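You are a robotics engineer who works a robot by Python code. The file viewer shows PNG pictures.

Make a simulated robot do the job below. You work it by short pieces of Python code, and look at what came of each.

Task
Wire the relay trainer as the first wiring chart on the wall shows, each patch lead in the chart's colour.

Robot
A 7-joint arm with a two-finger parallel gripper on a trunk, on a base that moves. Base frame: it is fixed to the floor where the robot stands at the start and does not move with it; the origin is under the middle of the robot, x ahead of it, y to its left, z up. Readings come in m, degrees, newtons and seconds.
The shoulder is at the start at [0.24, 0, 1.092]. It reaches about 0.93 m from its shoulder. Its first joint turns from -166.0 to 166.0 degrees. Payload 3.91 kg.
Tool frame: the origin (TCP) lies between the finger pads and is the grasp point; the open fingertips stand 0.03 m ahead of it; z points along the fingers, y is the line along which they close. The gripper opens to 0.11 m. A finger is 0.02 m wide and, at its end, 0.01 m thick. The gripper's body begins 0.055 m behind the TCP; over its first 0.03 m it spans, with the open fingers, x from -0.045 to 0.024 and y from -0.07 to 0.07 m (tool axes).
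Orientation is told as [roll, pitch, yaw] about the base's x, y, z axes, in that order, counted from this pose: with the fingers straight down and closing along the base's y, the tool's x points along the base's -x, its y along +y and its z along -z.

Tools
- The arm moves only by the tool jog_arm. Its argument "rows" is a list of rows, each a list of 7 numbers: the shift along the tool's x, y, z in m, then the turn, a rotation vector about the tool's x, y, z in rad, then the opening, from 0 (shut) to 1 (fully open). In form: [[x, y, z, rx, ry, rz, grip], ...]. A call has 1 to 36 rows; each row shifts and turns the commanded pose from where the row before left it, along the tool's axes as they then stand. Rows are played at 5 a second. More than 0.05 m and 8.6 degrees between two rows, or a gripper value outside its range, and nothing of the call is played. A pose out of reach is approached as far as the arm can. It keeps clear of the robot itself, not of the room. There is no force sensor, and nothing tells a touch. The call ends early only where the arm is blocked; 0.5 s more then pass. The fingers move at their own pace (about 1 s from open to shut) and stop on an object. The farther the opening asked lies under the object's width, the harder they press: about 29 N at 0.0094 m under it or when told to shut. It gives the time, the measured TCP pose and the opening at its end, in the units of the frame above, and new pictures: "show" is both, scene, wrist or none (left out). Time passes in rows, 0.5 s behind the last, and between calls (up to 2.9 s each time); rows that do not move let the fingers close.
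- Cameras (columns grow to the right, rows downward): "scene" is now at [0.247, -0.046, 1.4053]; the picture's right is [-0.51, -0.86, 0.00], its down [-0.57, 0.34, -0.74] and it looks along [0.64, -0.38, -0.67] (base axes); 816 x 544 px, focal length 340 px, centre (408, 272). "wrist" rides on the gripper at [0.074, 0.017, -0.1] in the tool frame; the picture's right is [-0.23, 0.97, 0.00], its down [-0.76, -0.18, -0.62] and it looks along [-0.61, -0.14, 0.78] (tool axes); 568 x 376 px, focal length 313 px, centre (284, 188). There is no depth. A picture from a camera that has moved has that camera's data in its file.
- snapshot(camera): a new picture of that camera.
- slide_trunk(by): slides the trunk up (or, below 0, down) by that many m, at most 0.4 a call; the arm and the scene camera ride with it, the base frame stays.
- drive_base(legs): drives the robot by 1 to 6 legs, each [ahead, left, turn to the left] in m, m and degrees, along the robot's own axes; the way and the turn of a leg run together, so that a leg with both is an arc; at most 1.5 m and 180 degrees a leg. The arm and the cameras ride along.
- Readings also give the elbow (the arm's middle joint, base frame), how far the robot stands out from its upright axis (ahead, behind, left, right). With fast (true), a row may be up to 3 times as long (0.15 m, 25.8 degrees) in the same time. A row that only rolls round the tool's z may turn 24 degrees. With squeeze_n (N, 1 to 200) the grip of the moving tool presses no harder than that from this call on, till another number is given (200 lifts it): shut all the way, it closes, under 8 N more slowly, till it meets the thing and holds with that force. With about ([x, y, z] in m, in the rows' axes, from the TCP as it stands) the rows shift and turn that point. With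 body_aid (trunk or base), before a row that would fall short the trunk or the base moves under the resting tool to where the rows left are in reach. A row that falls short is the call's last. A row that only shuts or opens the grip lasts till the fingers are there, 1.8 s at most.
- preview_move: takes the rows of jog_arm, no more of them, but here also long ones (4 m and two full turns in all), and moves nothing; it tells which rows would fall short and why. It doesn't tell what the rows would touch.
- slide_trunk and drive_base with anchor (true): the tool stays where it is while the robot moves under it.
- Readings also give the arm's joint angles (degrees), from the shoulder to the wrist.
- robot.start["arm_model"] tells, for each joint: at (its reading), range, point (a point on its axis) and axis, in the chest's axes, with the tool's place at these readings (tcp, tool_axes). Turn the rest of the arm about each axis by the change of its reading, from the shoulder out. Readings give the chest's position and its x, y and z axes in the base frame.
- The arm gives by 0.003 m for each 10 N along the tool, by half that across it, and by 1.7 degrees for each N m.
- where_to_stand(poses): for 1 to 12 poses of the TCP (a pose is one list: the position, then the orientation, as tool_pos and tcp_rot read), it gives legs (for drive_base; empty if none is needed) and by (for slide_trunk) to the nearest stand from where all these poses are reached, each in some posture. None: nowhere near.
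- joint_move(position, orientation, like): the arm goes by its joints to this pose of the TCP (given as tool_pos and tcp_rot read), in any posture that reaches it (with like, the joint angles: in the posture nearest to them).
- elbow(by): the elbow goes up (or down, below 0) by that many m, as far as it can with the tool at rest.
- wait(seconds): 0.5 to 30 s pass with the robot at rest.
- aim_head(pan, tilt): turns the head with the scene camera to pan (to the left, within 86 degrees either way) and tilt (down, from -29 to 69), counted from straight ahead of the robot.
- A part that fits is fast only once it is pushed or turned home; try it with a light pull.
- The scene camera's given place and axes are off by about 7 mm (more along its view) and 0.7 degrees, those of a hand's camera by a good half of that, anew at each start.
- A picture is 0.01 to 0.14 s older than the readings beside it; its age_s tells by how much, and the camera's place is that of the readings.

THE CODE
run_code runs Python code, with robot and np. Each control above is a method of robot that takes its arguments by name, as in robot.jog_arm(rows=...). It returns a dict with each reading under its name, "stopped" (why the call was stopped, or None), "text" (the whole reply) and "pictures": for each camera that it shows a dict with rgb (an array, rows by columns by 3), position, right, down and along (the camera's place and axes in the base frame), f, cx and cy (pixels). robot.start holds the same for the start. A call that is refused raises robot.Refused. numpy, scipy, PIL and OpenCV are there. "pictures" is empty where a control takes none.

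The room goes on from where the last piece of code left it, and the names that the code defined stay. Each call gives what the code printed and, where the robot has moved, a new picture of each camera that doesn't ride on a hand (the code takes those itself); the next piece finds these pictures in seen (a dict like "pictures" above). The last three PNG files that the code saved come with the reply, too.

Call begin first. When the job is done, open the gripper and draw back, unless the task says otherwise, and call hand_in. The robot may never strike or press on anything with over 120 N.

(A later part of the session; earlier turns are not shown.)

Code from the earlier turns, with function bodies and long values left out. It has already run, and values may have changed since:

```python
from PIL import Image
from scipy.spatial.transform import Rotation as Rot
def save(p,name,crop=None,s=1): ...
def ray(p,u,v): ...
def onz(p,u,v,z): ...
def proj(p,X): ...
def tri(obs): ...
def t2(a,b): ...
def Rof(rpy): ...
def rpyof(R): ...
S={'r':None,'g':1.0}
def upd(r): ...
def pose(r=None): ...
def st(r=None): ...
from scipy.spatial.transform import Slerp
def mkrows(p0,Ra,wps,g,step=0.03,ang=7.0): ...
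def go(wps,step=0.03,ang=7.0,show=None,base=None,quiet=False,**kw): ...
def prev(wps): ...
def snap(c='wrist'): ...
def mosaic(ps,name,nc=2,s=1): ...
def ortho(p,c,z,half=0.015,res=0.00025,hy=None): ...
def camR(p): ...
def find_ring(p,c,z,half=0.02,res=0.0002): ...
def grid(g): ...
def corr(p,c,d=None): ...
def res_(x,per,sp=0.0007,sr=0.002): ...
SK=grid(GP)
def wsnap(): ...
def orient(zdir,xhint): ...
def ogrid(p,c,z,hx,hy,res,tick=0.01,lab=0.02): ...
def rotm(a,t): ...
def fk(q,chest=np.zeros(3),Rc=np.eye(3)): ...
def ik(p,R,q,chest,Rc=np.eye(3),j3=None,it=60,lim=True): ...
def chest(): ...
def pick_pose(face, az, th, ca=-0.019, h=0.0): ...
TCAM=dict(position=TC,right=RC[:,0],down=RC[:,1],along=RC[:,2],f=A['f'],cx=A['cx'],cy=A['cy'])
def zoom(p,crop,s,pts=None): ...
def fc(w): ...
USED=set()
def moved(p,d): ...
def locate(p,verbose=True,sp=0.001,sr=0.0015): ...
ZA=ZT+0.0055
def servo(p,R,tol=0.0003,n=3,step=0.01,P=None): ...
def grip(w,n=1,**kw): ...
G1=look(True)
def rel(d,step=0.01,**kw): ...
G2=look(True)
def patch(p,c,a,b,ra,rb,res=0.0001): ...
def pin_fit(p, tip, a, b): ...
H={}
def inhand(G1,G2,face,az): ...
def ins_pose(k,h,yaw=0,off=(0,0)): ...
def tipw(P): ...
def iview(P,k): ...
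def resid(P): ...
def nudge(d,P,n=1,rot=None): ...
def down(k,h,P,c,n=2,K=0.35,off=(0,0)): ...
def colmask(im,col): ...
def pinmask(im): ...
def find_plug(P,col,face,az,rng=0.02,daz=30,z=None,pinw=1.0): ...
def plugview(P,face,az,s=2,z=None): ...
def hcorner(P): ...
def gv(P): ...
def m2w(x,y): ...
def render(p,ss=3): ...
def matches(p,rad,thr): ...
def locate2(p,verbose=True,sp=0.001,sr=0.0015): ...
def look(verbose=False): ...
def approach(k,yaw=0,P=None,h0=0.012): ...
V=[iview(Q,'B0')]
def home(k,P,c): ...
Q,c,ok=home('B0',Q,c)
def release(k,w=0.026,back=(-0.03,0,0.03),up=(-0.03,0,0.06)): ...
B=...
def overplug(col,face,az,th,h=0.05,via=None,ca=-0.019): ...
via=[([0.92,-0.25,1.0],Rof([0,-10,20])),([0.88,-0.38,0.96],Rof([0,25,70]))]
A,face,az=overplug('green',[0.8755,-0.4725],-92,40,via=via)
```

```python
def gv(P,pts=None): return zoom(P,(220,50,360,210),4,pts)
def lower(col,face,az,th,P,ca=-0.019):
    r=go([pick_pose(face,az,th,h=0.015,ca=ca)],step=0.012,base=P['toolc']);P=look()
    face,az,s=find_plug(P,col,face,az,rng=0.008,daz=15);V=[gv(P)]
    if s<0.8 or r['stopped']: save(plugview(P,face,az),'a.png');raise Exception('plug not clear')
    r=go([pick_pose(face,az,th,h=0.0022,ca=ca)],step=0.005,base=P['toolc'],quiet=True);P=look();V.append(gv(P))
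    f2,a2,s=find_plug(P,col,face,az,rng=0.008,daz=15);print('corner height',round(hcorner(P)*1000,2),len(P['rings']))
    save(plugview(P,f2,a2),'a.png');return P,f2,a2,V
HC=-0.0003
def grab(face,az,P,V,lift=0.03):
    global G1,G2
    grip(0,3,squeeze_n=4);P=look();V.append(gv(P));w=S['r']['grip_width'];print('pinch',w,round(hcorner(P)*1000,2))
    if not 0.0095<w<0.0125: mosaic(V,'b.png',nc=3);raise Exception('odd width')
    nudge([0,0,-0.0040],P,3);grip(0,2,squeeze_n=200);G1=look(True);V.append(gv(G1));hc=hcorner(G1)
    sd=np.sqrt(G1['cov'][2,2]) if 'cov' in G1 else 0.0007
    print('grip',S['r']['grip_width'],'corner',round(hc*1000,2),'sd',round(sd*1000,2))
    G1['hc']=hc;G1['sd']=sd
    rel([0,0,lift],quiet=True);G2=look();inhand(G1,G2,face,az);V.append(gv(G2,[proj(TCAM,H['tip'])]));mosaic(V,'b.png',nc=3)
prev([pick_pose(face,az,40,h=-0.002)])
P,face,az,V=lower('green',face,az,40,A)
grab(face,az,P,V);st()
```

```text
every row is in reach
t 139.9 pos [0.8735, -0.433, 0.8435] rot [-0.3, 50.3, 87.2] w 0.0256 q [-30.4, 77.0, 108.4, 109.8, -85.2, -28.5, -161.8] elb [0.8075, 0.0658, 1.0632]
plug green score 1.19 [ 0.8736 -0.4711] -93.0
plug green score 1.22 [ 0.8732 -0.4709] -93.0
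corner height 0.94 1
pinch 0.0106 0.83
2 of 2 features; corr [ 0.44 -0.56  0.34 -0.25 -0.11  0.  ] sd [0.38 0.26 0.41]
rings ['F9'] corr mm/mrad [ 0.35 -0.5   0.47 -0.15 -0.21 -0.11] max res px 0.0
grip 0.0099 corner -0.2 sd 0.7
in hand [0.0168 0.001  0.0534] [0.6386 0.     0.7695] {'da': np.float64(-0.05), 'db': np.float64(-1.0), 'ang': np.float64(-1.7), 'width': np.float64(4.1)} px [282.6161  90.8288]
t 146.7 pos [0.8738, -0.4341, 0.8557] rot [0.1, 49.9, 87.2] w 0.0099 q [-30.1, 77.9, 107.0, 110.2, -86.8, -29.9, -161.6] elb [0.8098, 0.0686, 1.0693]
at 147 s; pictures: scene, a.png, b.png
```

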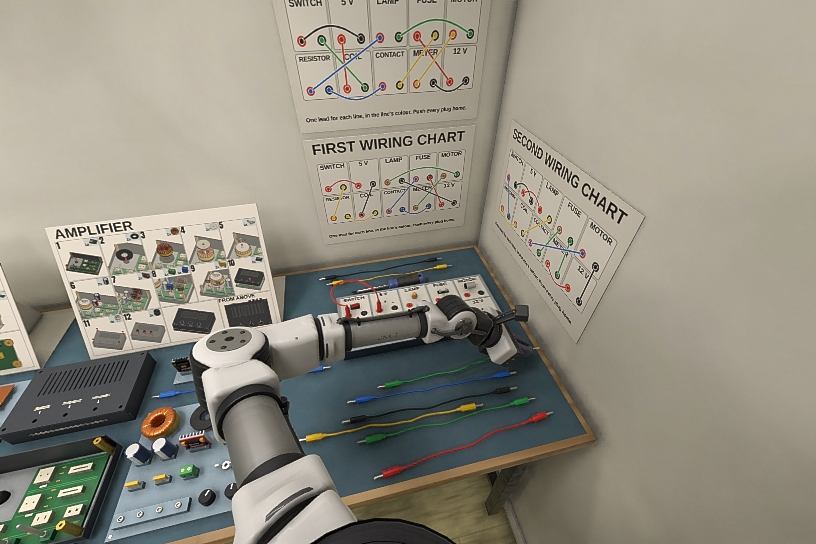

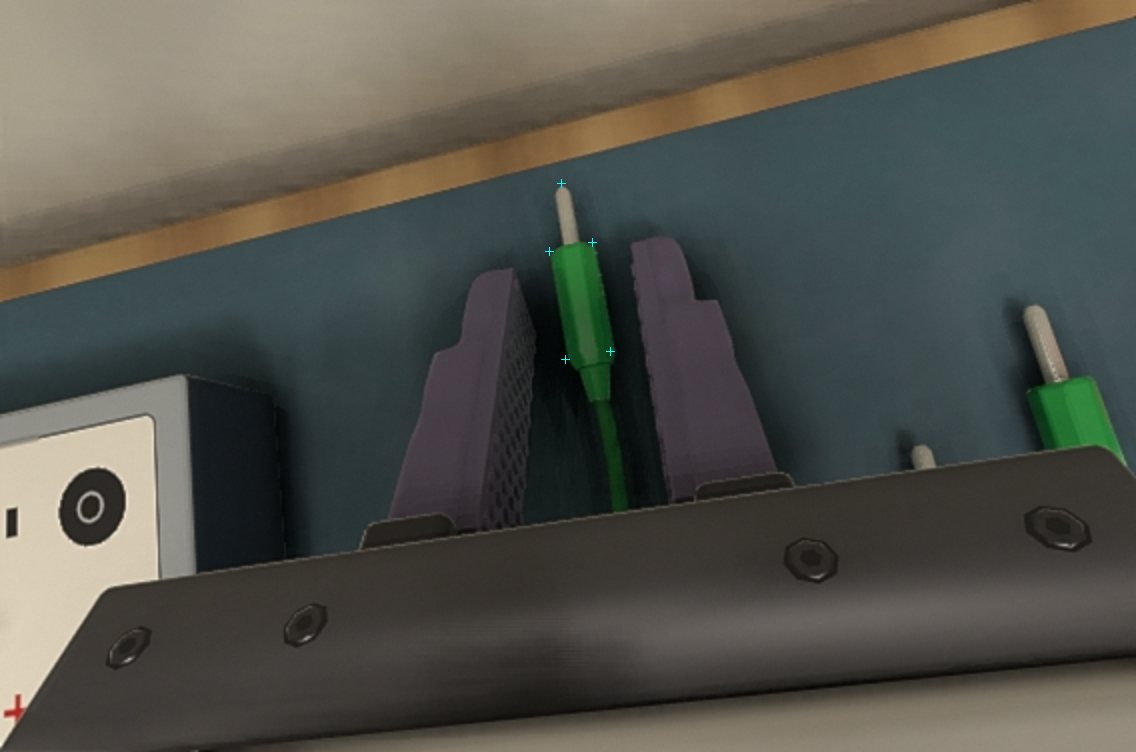

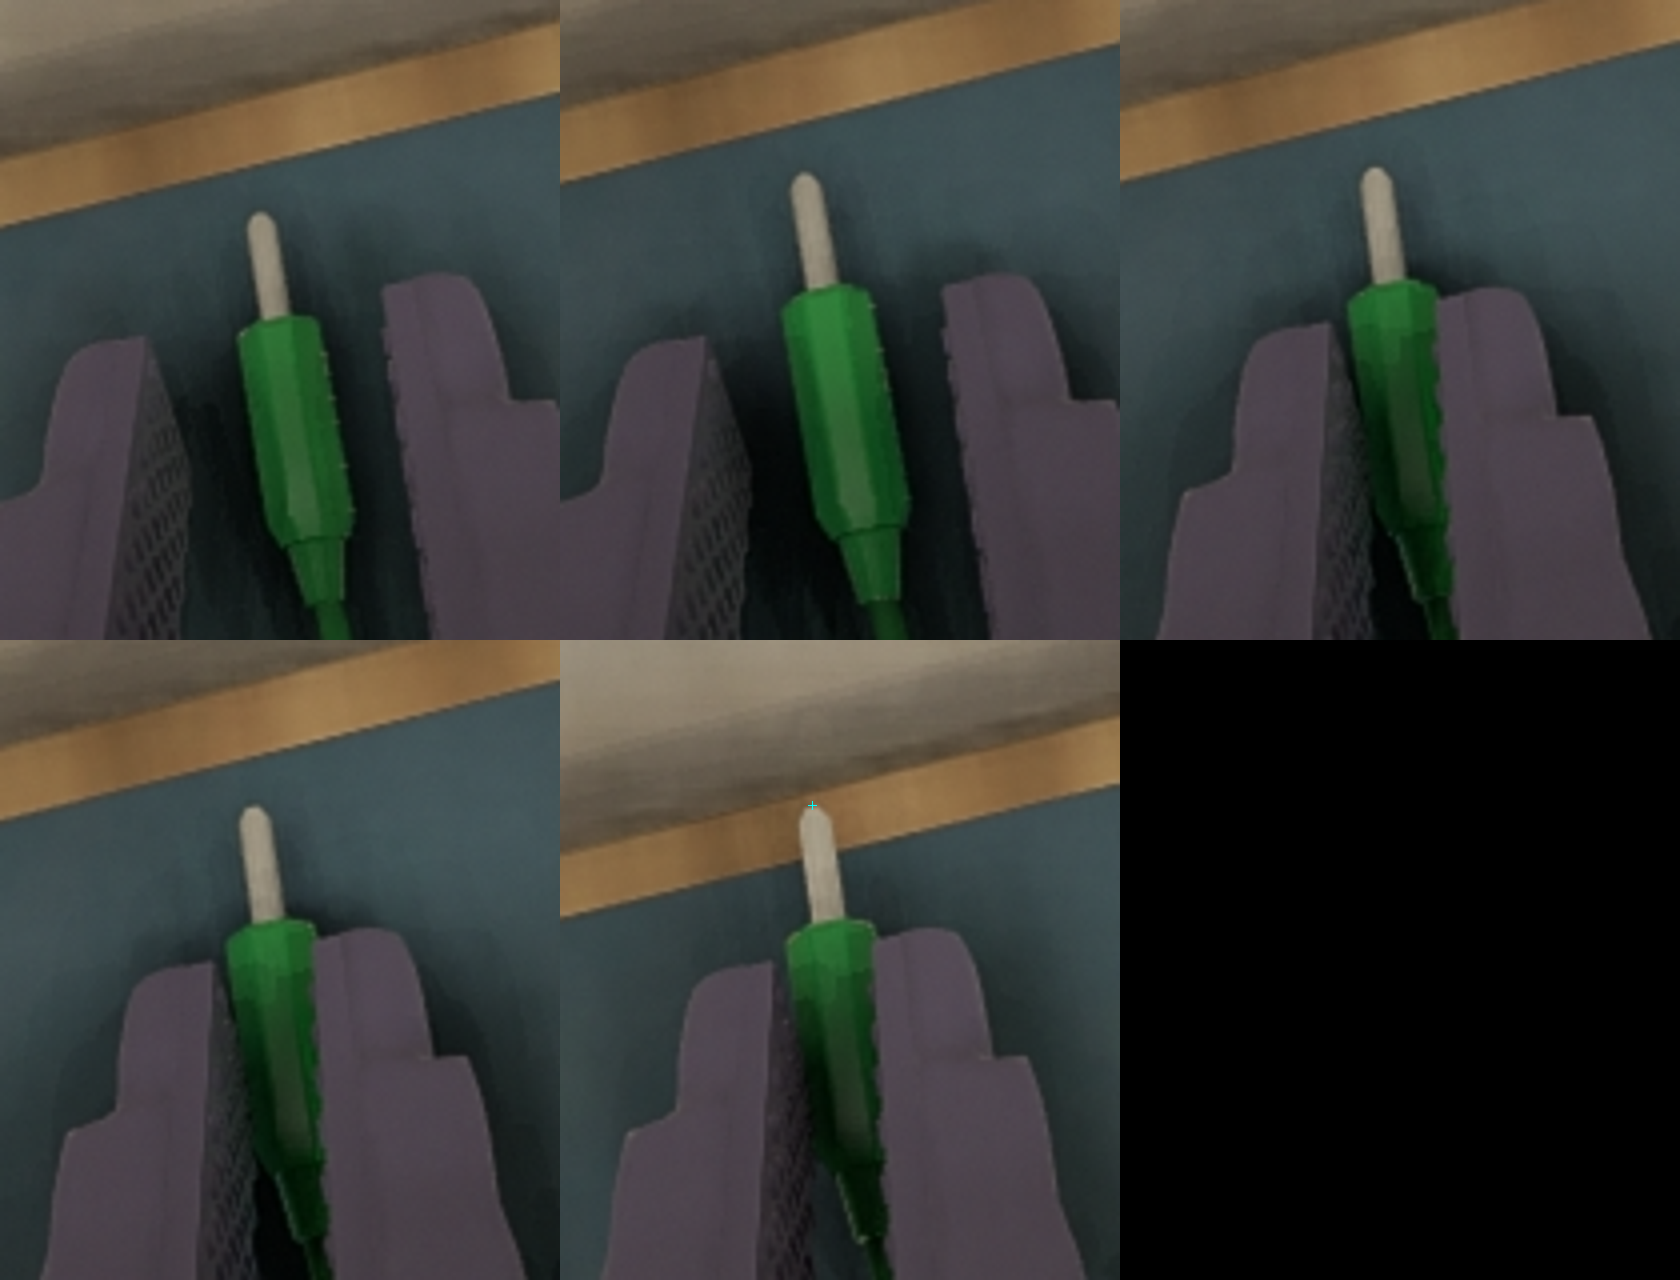

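```python
def grab(face,az,P,V,lift=0.03):
    global G1,G2
    grip(0,3,squeeze_n=4);P=look();V.append(gv(P));w=S['r']['grip_width'];hp=hcorner(P);print('pinch',w,round(hp*1000,2))
    if not 0.0095<w<0.0125: mosaic(V,'b.png',nc=3);raise Exception('odd width')
    nudge([0,0,-0.0018-float(np.clip(hp,0.0005,0.004))],P,3);grip(0,2,squeeze_n=200);G1=look(True);V.append(gv(G1));hc=hcorner(G1)
    sd=np.sqrt(G1['cov'][2,2]) if 'cov' in G1 else 0.0007
    print('grip',S['r']['grip_width'],'corner',round(hc*1000,2),'sd',round(sd*1000,2))
    wgt=sd**2/(sd**2+0.0003**2);G1=moved(G1,np.array([0,0,wgt*(HC-hc),0,0,0]))
    rel([0,0,lift],quiet=True);G2=look();inhand(G1,G2,face,az);inhand(G1,G1,face,az);V.append(gv(G2,[proj(TCAM,H['tip'])]));mosaic(V,'b.png',nc=3)
inhand(G1,G1,face,az)
def carry(k,up,mid,yaw=0,h=0.035,frac=0.5,stop=False):
    p1,R1=ins_pose(k,h,yaw);p,R=pose();Rm=Slerp([0,1],Rot.from_matrix([R,R1]))(frac).as_matrix()
    wps=[(up,R),(mid,Rm),(p1,R1)]
    r=prev(wps)
    if 'every row is in reach' not in r['text']:raise Exception('reach')
    r=go(wps[:2],step=0.02)
    if r['stopped']:raise Exception('stopped')
    if r['elbow'][2]<1.12: upd(robot.elbow(by=0.08));st()
    A=wsnap();S1=snap('scene');go(wps[2:],step=0.02);B=look(True);S2=snap('scene')
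    save(np.hstack([zoom(S1,(290,210,560,440),3),zoom(S2,(290,210,560,440),3)]),'b.png');mosaic([A,B],'a.png',s=1.4);save(np.hstack([gv(G2),gv(B,[proj(TCAM,H['tip'])])]),'c.png')
    return B
B=carry('B4',[0.885,-0.38,0.91],[0.96,-0.29,0.93])
```

```text
in hand [0.0167 0.0009 0.0532] [0.6386 0.     0.7695] {'da': np.float64(-0.25), 'db': np.float64(-0.79), 'ang': np.float64(-0.6), 'width': np.float64(3.7)} px [282.4437  91.2379]
every row is in reach
t 149.9 pos [0.9601, -0.2914, 0.9299] rot [-18.3, 4.9, 41.6] w 0.0099 q [-34.7, 100.2, 101.7, 110.6, -91.5, -57.1, -118.3] elb [0.8004, 0.0945, 1.2117]
t 152.2 pos [1.0473, -0.24, 0.9229] rot [-0.4, -40.1, 0.3] w 0.0099 q [-28.9, 107.2, 115.1, 112.0, -51.7, -60.0, -101.1] elb [0.8105, 0.0609, 1.2515]
25 of 25 features; corr [-0.02 -0.06 -0.58 -0.68  1.02  0.33] sd [0.08 0.12 0.12]
at 152 s; pictures: scene, b.png, a.png, c.png
```

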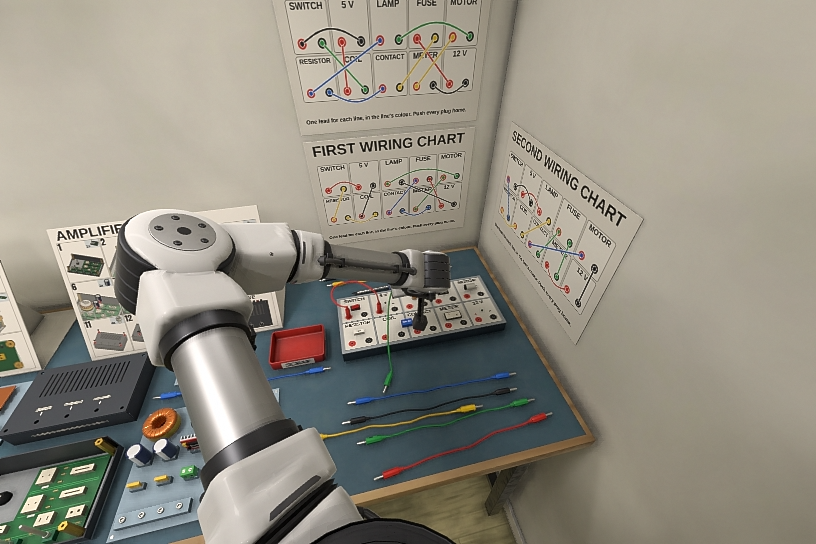

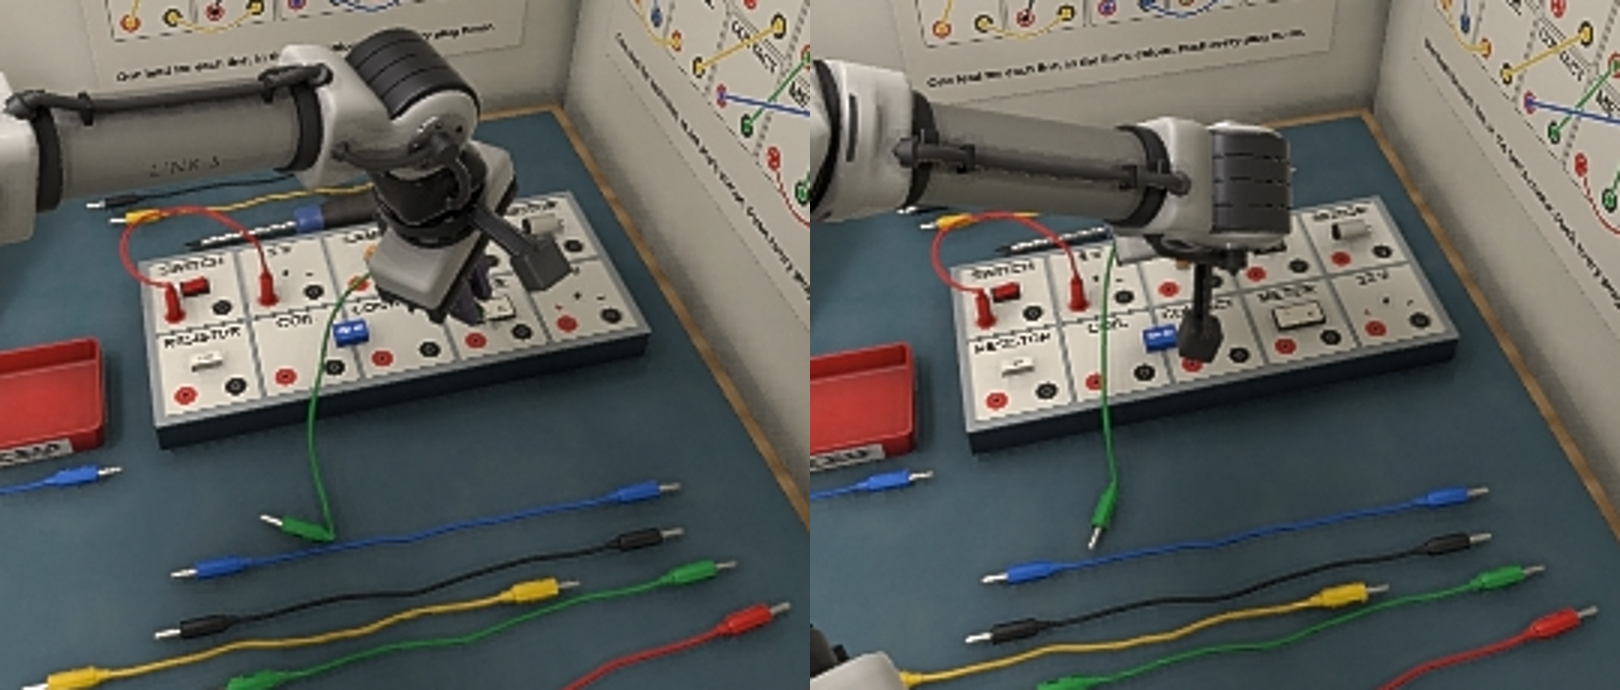

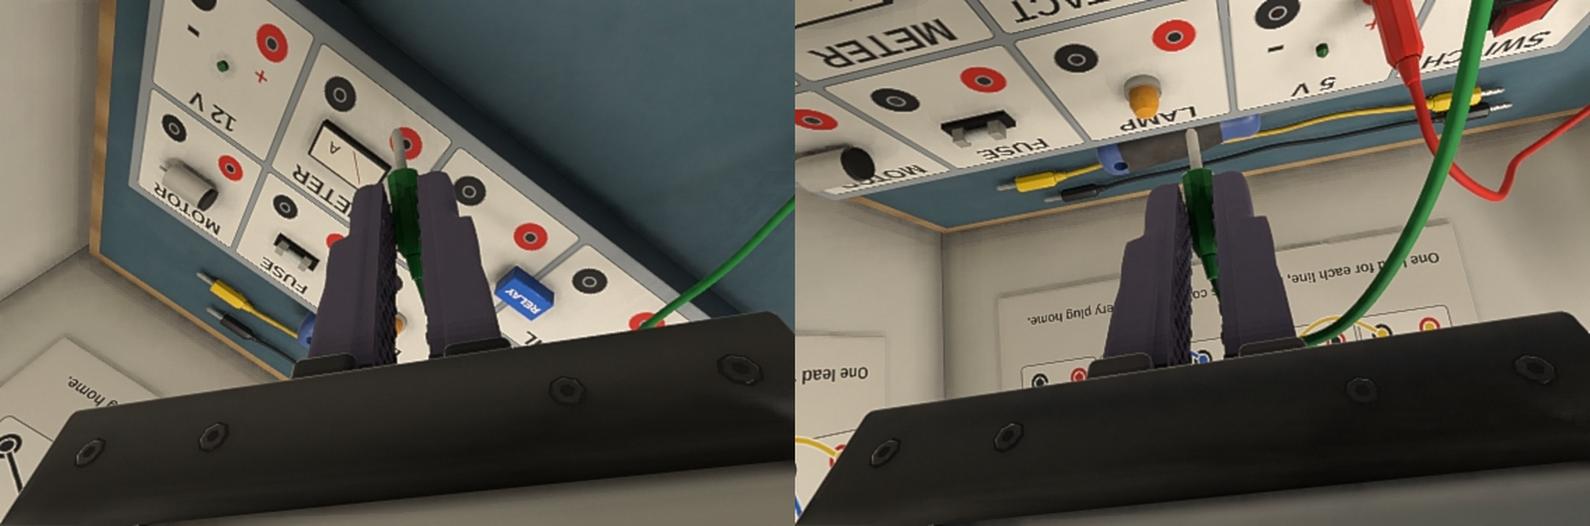

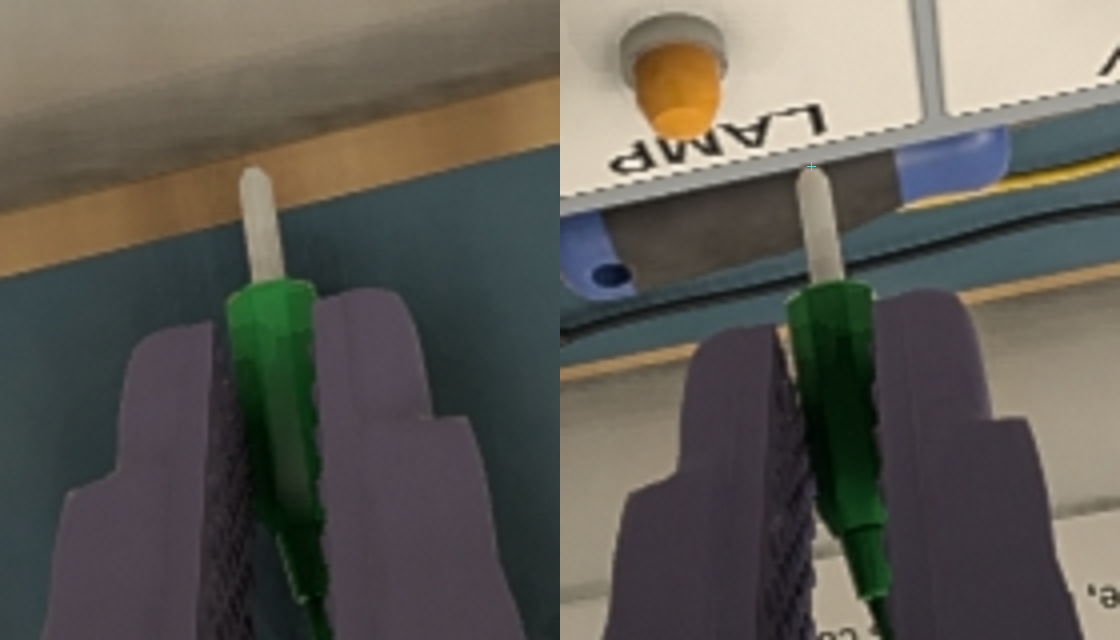

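```python
def insert(k,P,yaw=0):
    Q,c=approach(k,yaw,P);V=[iview(Q,k)];t=tipw(Q)-SK[k]
    if len(Q['rings'])<3 or np.abs(c[:2]).max()>0.001: save(Q,'a.png',s=2);print('unsure');return Q,c,False
    Q,c=down(k,-0.004,Q,c,n=3,K=0);V.append(iview(Q,k));mosaic(V,'b.png',s=0.8);t=tipw(Q)-SK[k]
    if t[2]>-0.0025: save(Q,'a.png',s=2);print('not entered');return Q,c,False
    return home(k,Q,c)
Q,c,ok=insert('B4',B)
if ok: A,B=release('B4')
```

```text
tip at [ 0.18 -0.41 10.91] axis [-0.22 -0.08] 23
h 7.0: tip at [-1.22 -0.29  6.58] cmd [0. 0. 7.] axis [-0.2 -0.1] 24 rings, w 0.0099
h 3.0: tip at [-0.61 -0.34  3.24] cmd [0. 0. 3.] axis [-0.2  -0.11] 24 rings, w 0.0099
h -4.0: tip at [-0.33  0.3  -4.01] cmd [ 0.  0. -4.] axis [-0.15  0.05] 25 rings, w 0.0099
h -11.0: tip at [-0.39  0.22 -9.51] cmd [  0.   0. -11.] axis [0.25 0.31] 24 rings, w 0.0099
h -17.0: tip at [ -0.33   0.17 -12.29] cmd [  0.   0. -17.] axis [0.56 0.33] 24 rings, w 0.0099
h -22.5: tip at [ -0.29   0.07 -17.39] cmd [  0.    0.  -22.5] axis [0.62 0.31] 23 rings, w 0.0099
h -24.5: tip at [ -0.26   0.06 -17.42] cmd [  0.    0.  -24.5] axis [0.75 0.28] 23 rings, w 0.0099
h -17.9: tip at [ -0.36   0.06 -17.44] cmd [  0.     0.   -17.92] axis [0.33 0.12] 23 rings, w 0.0099
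home
t 164.3 pos [0.9815, -0.2428, 0.9606] rot [0.2, -39.4, 0.1] w 0.0257 q [-33.5, 109.0, 107.5, 124.2, -54.2, -69.1, -103.5] elb [0.7948, 0.0798, 1.2616]
at 164 s; pictures: scene, b.png, c.png, a.png
```

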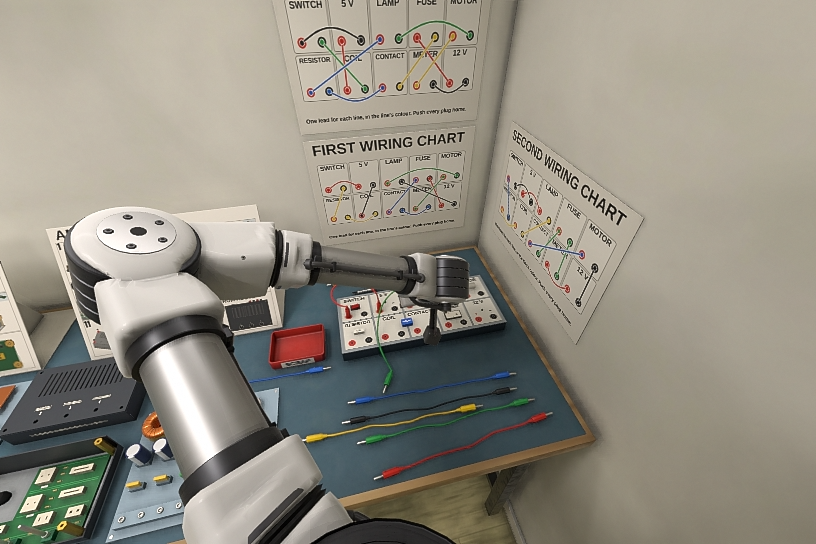

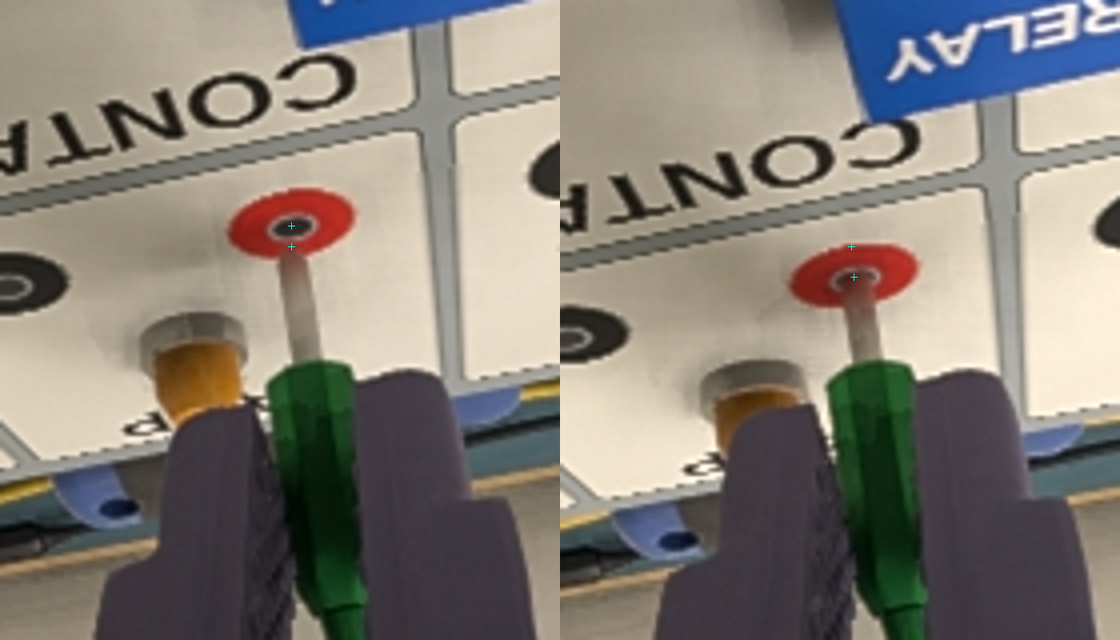

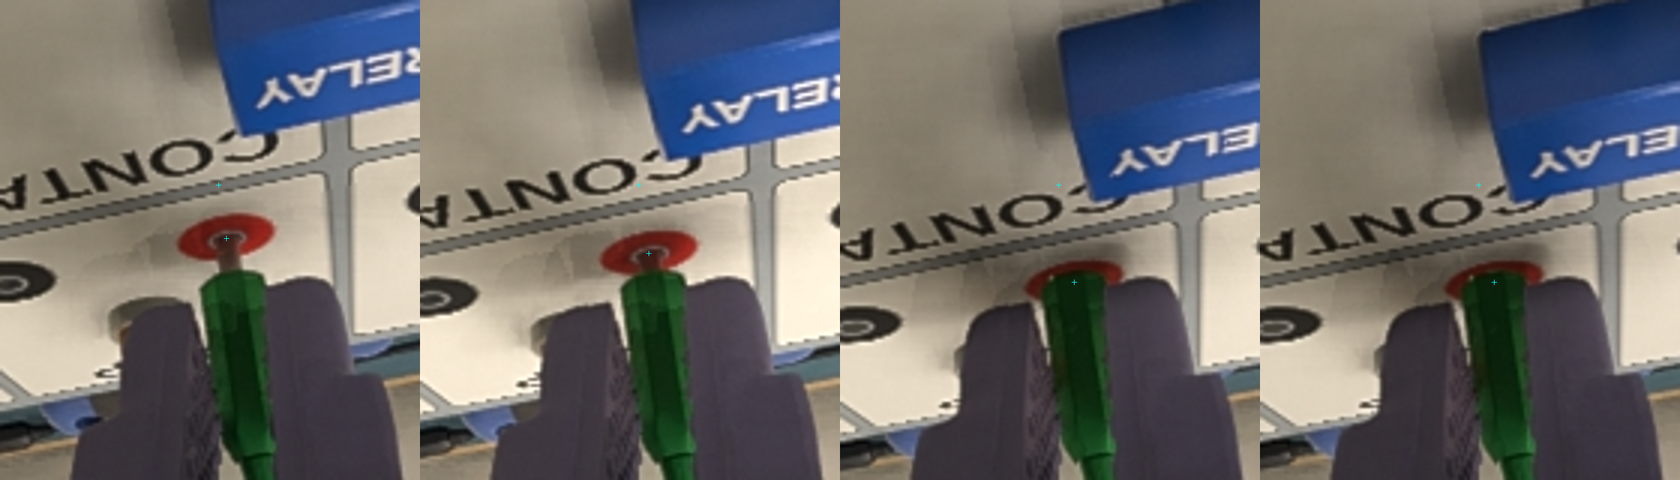

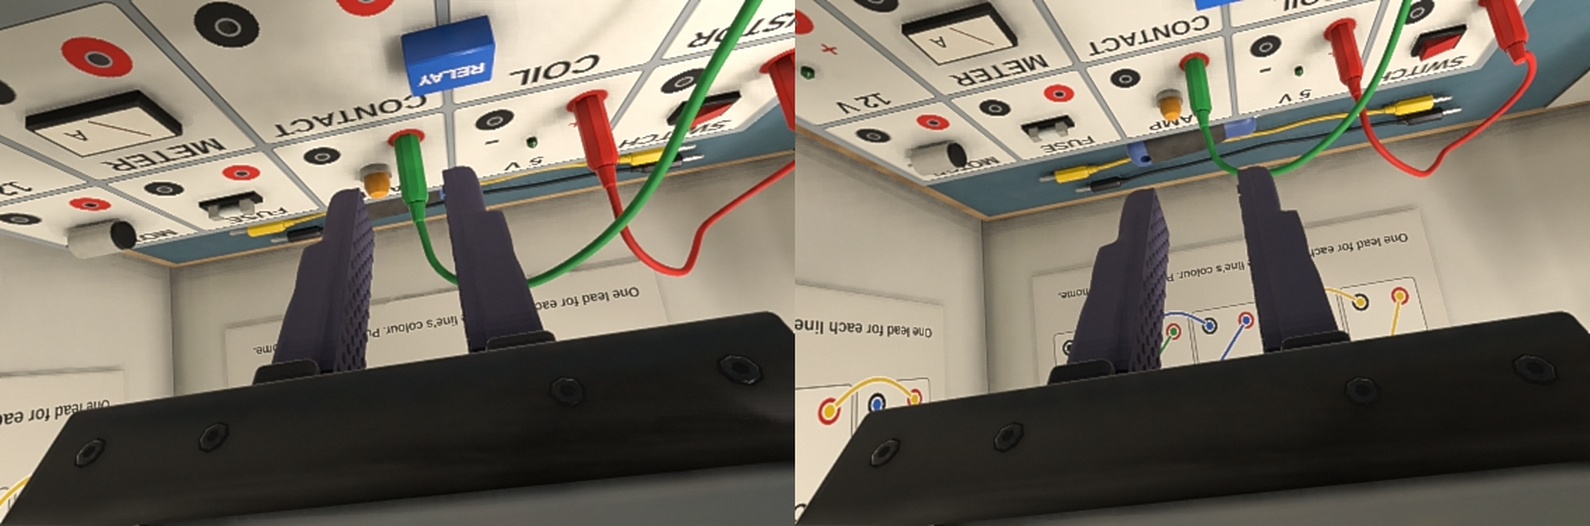

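```python
S1=seen['scene'];print(onz(S1,387.5,386,ZA),onz(S1,390.5,372,ZA),onz(S1,385,391,ZA))
via=[([0.93,-0.2,1.01],Rof([0,0,-15]))]
prev(via+[pick_pose([0.88,-0.158],150,50,h=0.10)])
A,face,az=overplug('green',[0.88,-0.158],150,50,h=0.10,via=via)
```

```text
[ 0.8812 -0.1581  0.8067] [ 0.9123 -0.1717  0.8067] [ 0.8714 -0.1505  0.8067]
every row is in reach
t 166.1 pos [0.9308, -0.1984, 1.0095] rot [-0.2, 0.0, -15.2] w 0.0257 q [-41.5, 107.4, 93.6, 112.1, -105.1, -80.1, -53.5] elb [0.7699, 0.1197, 1.2649]
t 168.0 pos [0.9079, -0.1738, 0.9281] rot [0.2, 40.2, -30.0] w 0.0257 q [-24.7, 100.1, 111.2, 89.8, -120.8, -104.1, -29.8] elb [0.8247, 0.04, 1.2058]
2 of 2 features; corr [-0.92 -0.15 -1.14 -0.43  0.39  0.53] sd [0.44 0.44 0.88]
rings ['F0'] corr mm/mrad [-1.16 -0.39 -0.47 -0.27  0.58  0.11] max res px 0.01
plug green score 0.17 [ 0.8839 -0.1418] 147.5
at 168 s; pictures: scene, a.png
```

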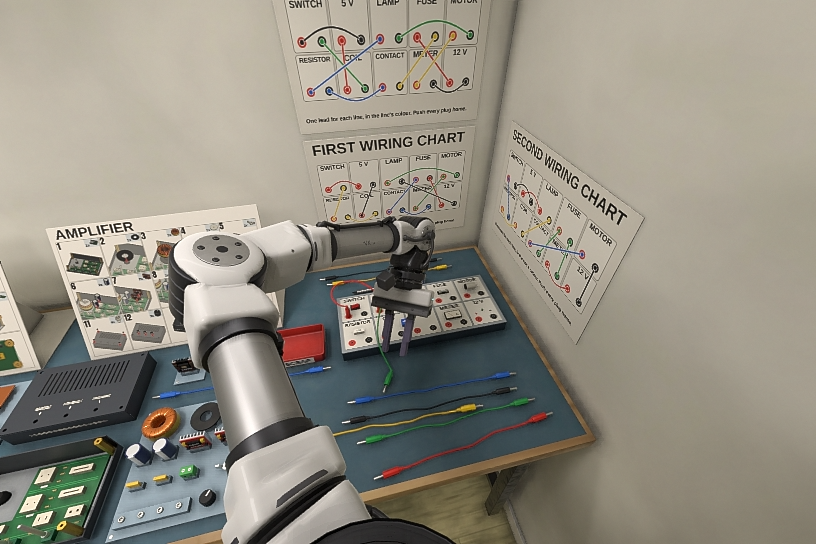

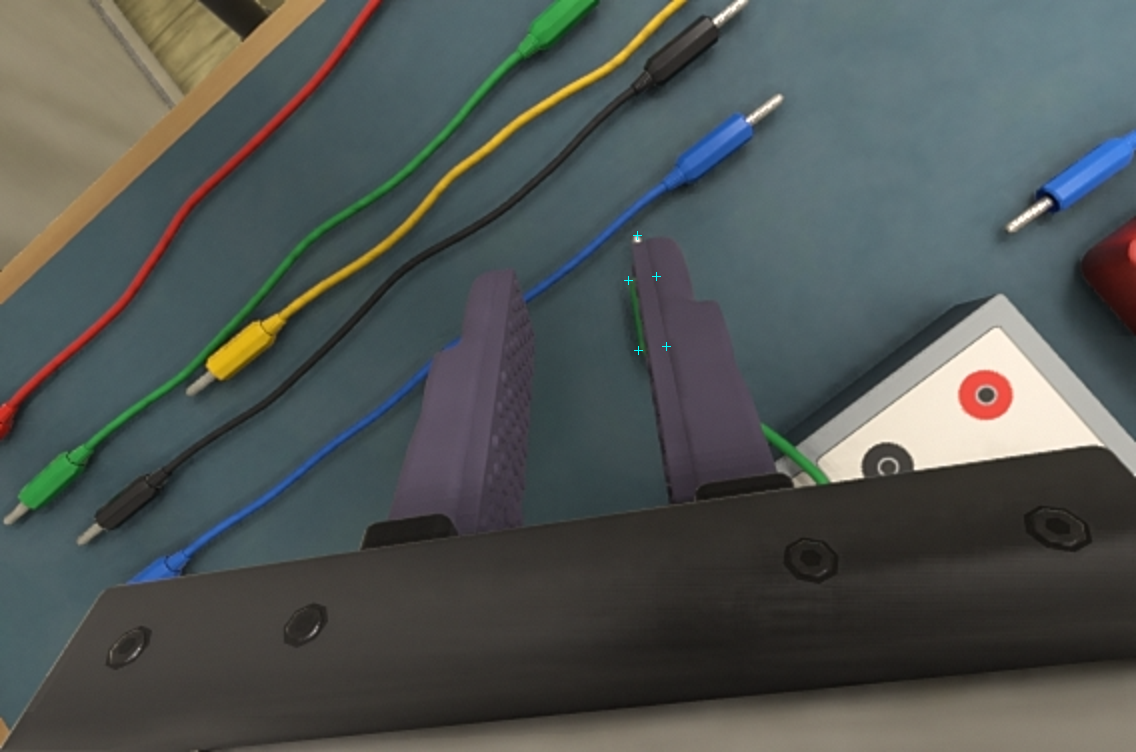

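```python
A,face,az=overplug('green',[0.884,-0.142],150,50,h=0.06)
```

```text
t 168.9 pos [0.9106, -0.1582, 0.8904] rot [0.2, 40.0, -29.8] w 0.0257 q [-25.5, 96.7, 114.0, 88.5, -116.9, -101.8, -27.9] elb [0.8273, 0.0451, 1.1877]
no panel features
no rings
plug green score 1.33 [ 0.8859 -0.1422] 148.0
at 169 s; pictures: scene, a.png
```

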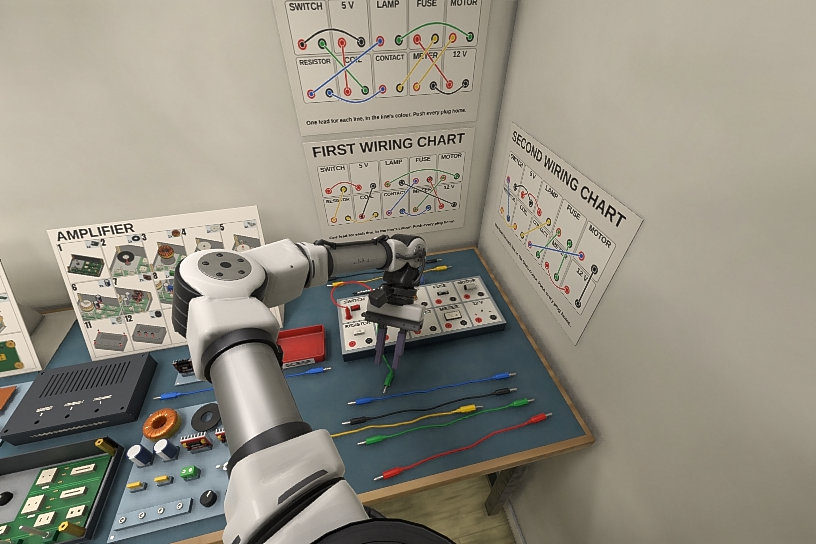

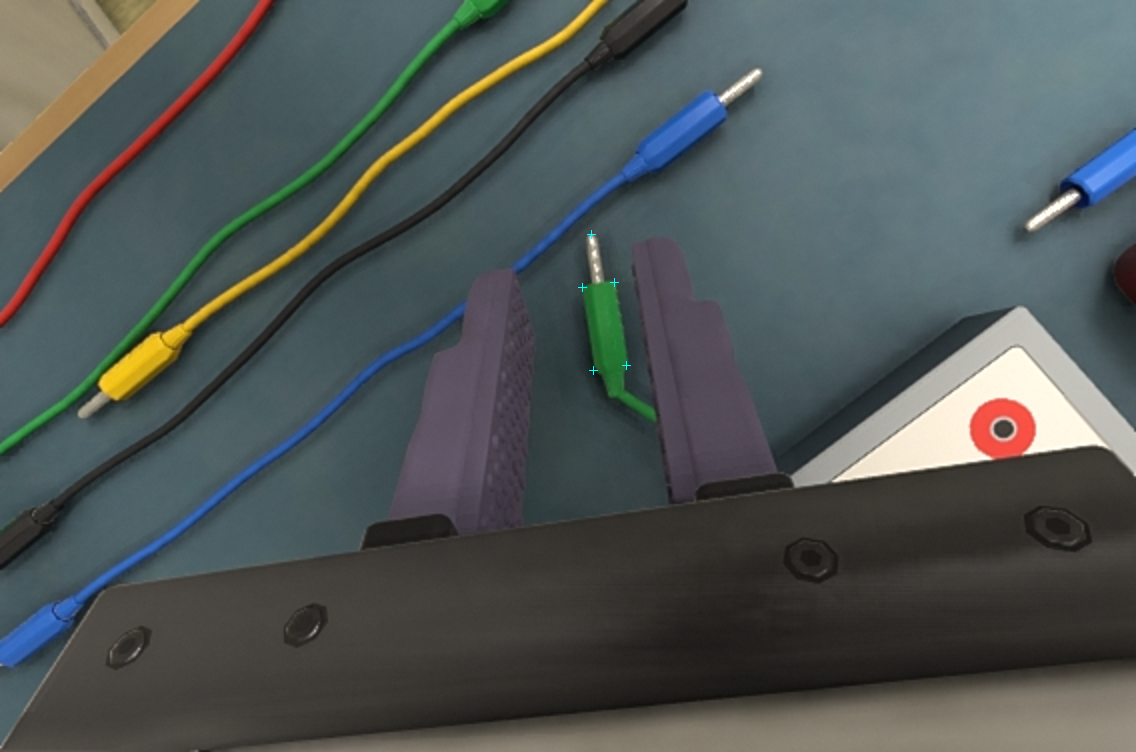

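```python
P,face,az,V=lower('green',face,az,50,A);mosaic(V,'b.png')
```

```text
t 170.1 pos [0.9107, -0.1573, 0.8479] rot [-0.3, 40.1, -31.9] w 0.0257 q [-23.7, 92.9, 116.9, 85.8, -113.6, -99.3, -25.4] elb [0.8326, 0.0365, 1.1625]
plug green score 1.32 [ 0.8846 -0.1418] 148.5
plug green score 1.28 [ 0.8849 -0.1422] 149.0
corner height 0.47 0
at 171 s; pictures: scene, a.png, b.png
```

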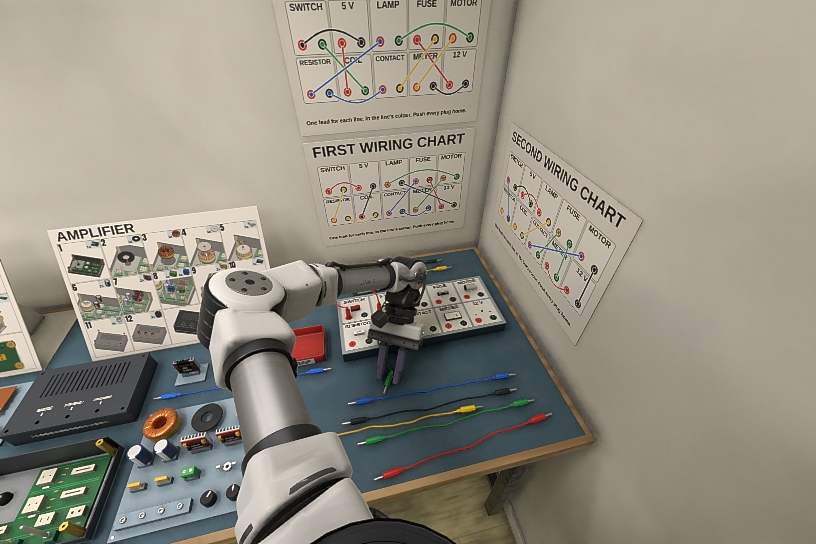

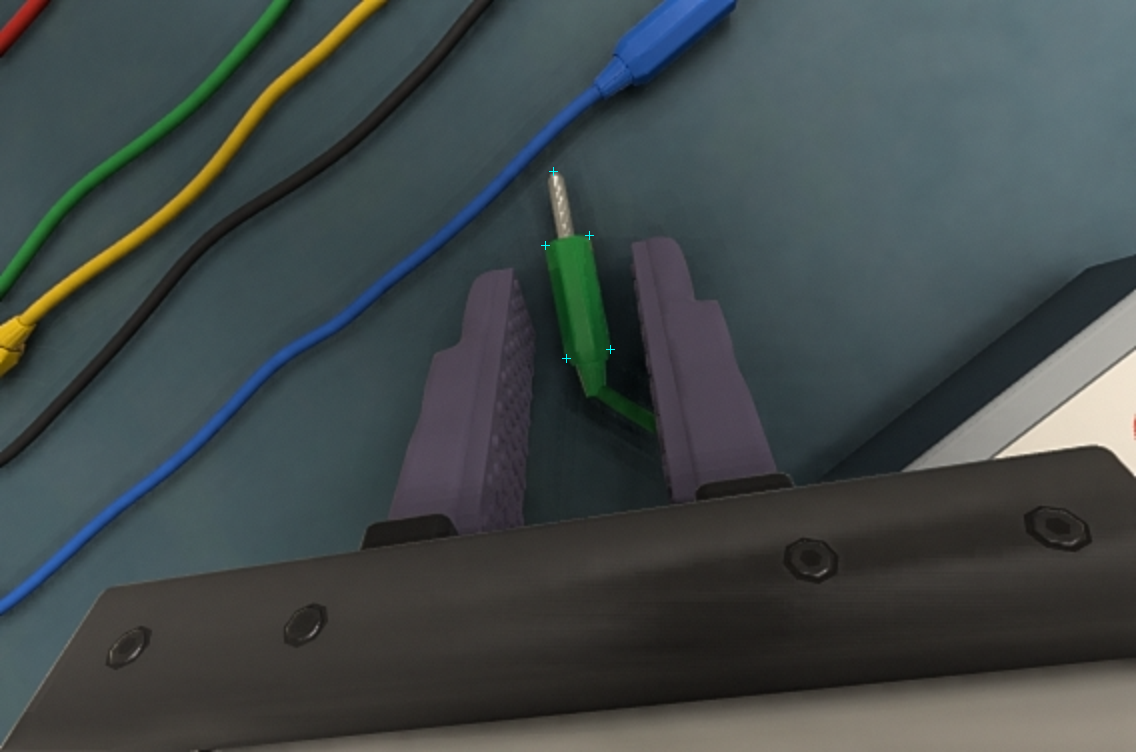

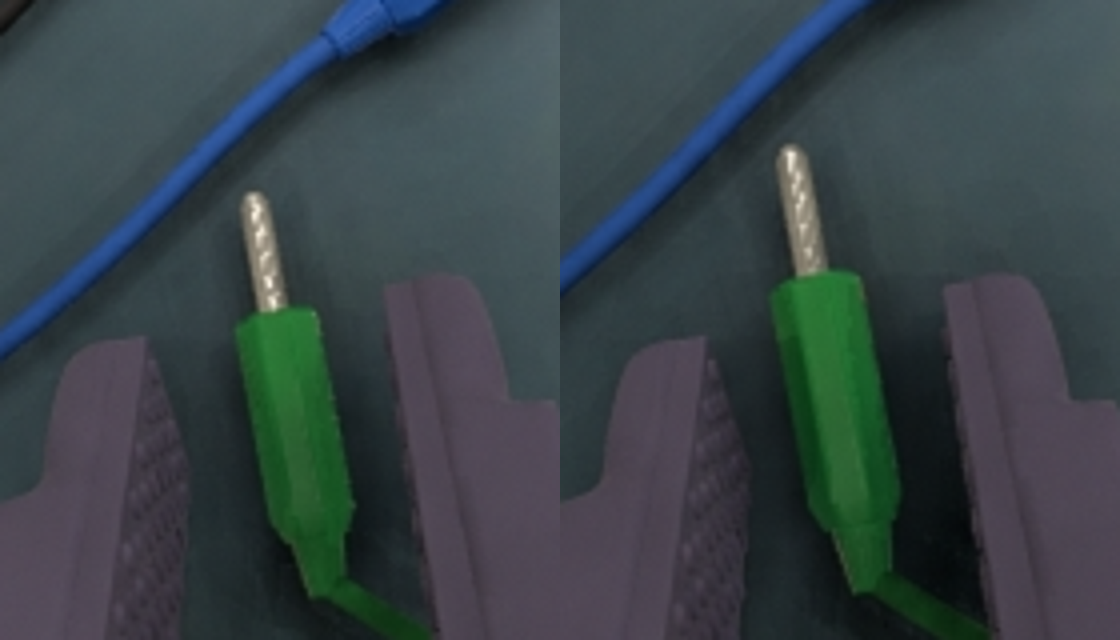

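```python
grab(face,az,P,V);im=Image.open('b.png');im.save('d.png')
B=carry('B9',[0.92,-0.18,0.94],[0.99,-0.32,0.97],h=0.04)
```

```text
pinch 0.0101 1.56
no panel features
no rings
grip 0.0097 corner 0.96 sd 0.7
in hand [0.0216 0.0003 0.049 ] [0.7682 0.     0.6402] {'da': np.float64(-1.05), 'db': np.float64(-1.14), 'ang': np.float64(1.0), 'width': np.float64(3.9)} px [278.8782  85.1598]
in hand [0.0216 0.0003 0.049 ] [0.7682 0.     0.6402] {'da': np.float64(-1.05), 'db': np.float64(-1.16), 'ang': np.float64(0.7), 'width': np.float64(3.7)} px [278.8575  85.1645]
every row is in reach
t 179.5 pos [0.9906, -0.3208, 0.9698] rot [6.7, -5.2, -16.3] w 0.0097 q [-15.9, 108.5, 107.0, 94.2, -99.9, -75.4, -59.0] elb [0.8313, -0.0182, 1.268]
t 181.4 pos [1.0368, -0.4293, 0.9245] rot [0.0, -50.3, 0.0] w 0.0097 q [0.7, 102.6, 119.0, 95.6, -47.2, -71.8, -113.5] elb [0.8431, -0.1152, 1.2235]
7 of 7 features; corr [-0.5  -0.88  0.16  1.64 -0.18 -0.93] sd [0.3  0.37 0.32]
at 182 s; pictures: scene, b.png, a.png, c.png
```

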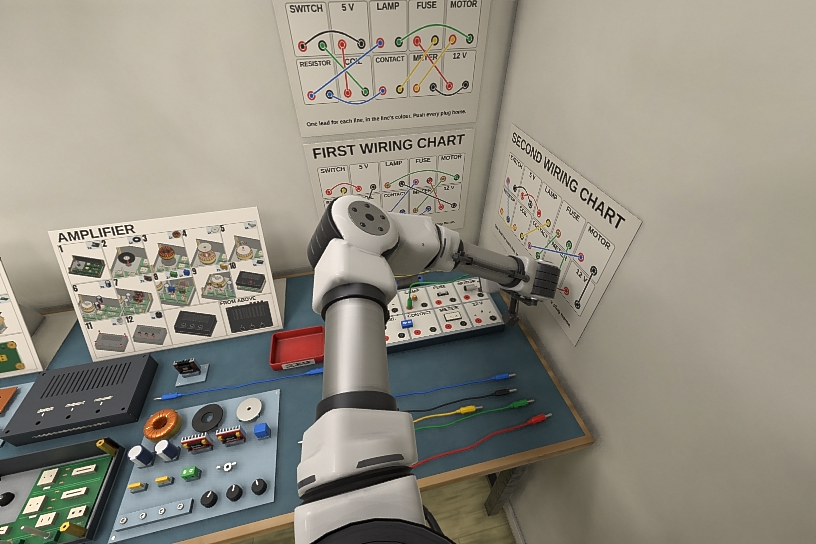

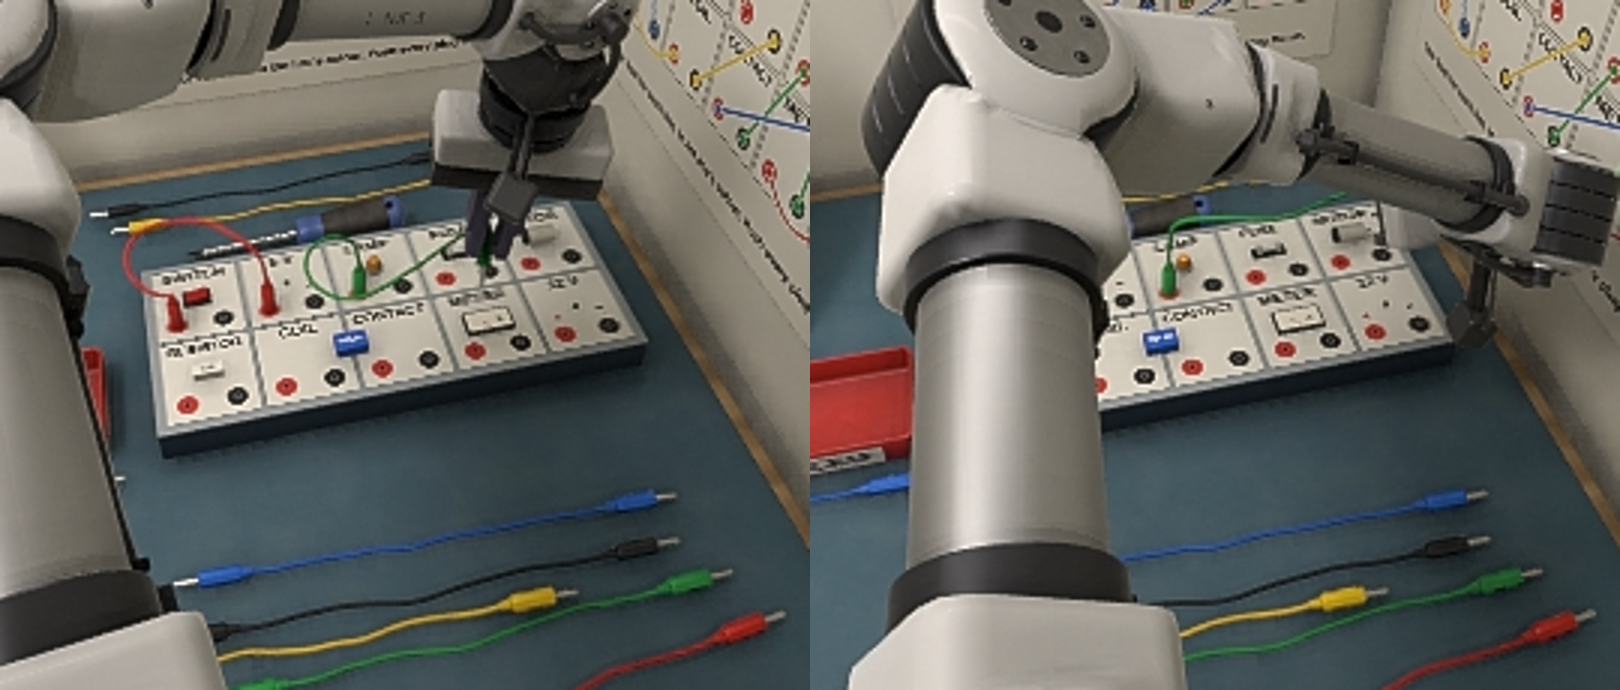

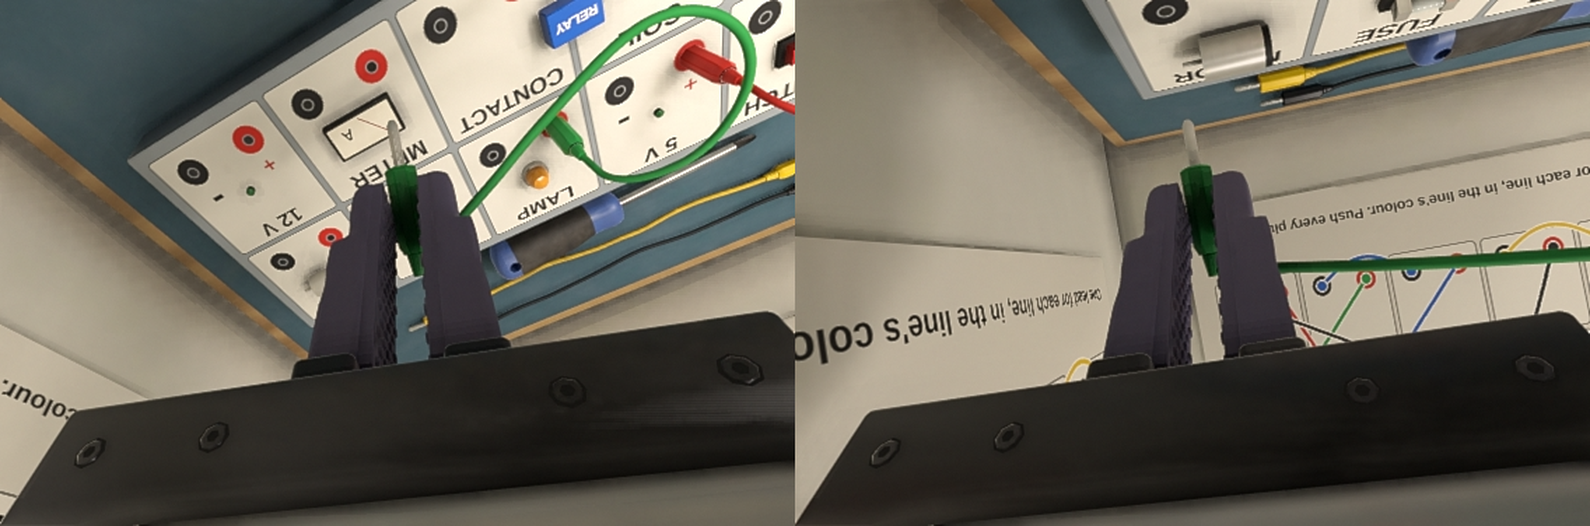

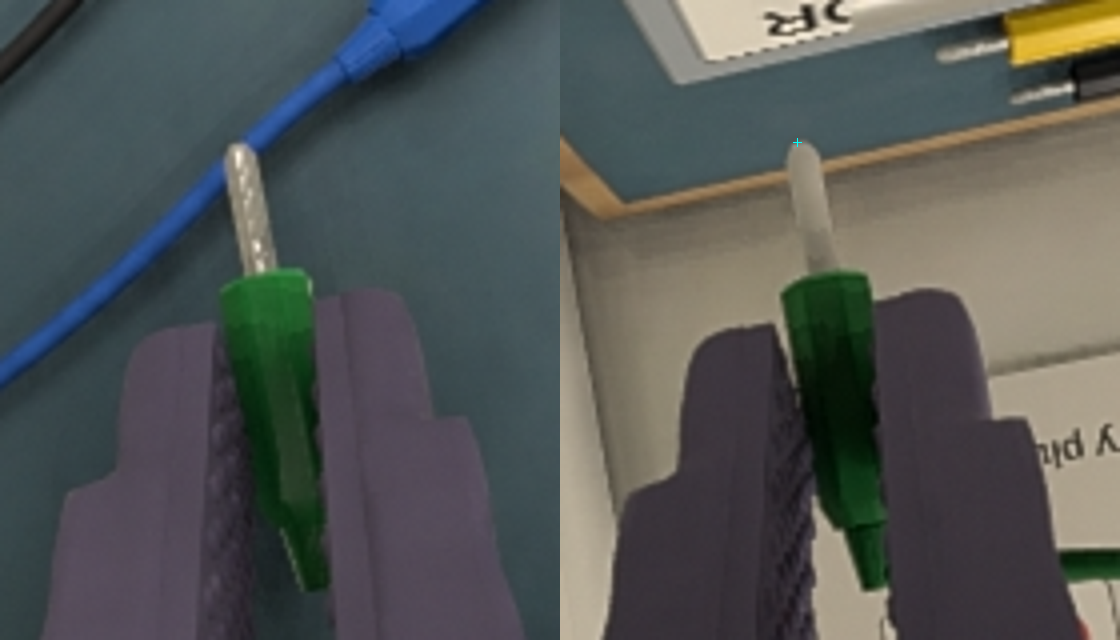

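```python
Q,c,ok=insert('B9',B)
if ok: A,B=release('B9')
```

```text
tip at [ 0.34  0.7  11.83] axis [0.01 0.19] 8
h 7.0: tip at [-0.55 -0.34  7.51] cmd [0. 0. 7.] axis [0.02 0.2 ] 11 rings, w 0.0097
h 3.0: tip at [0.62 0.34 3.14] cmd [0. 0. 3.] axis [0.03 0.21] 11 rings, w 0.0097
h -4.0: tip at [-1.08 -0.03 -2.23] cmd [ 0.  0. -4.] axis [0.02 0.18] 12 rings, w 0.0097
not entered
at 185 s; pictures: scene, b.png, a.png
```

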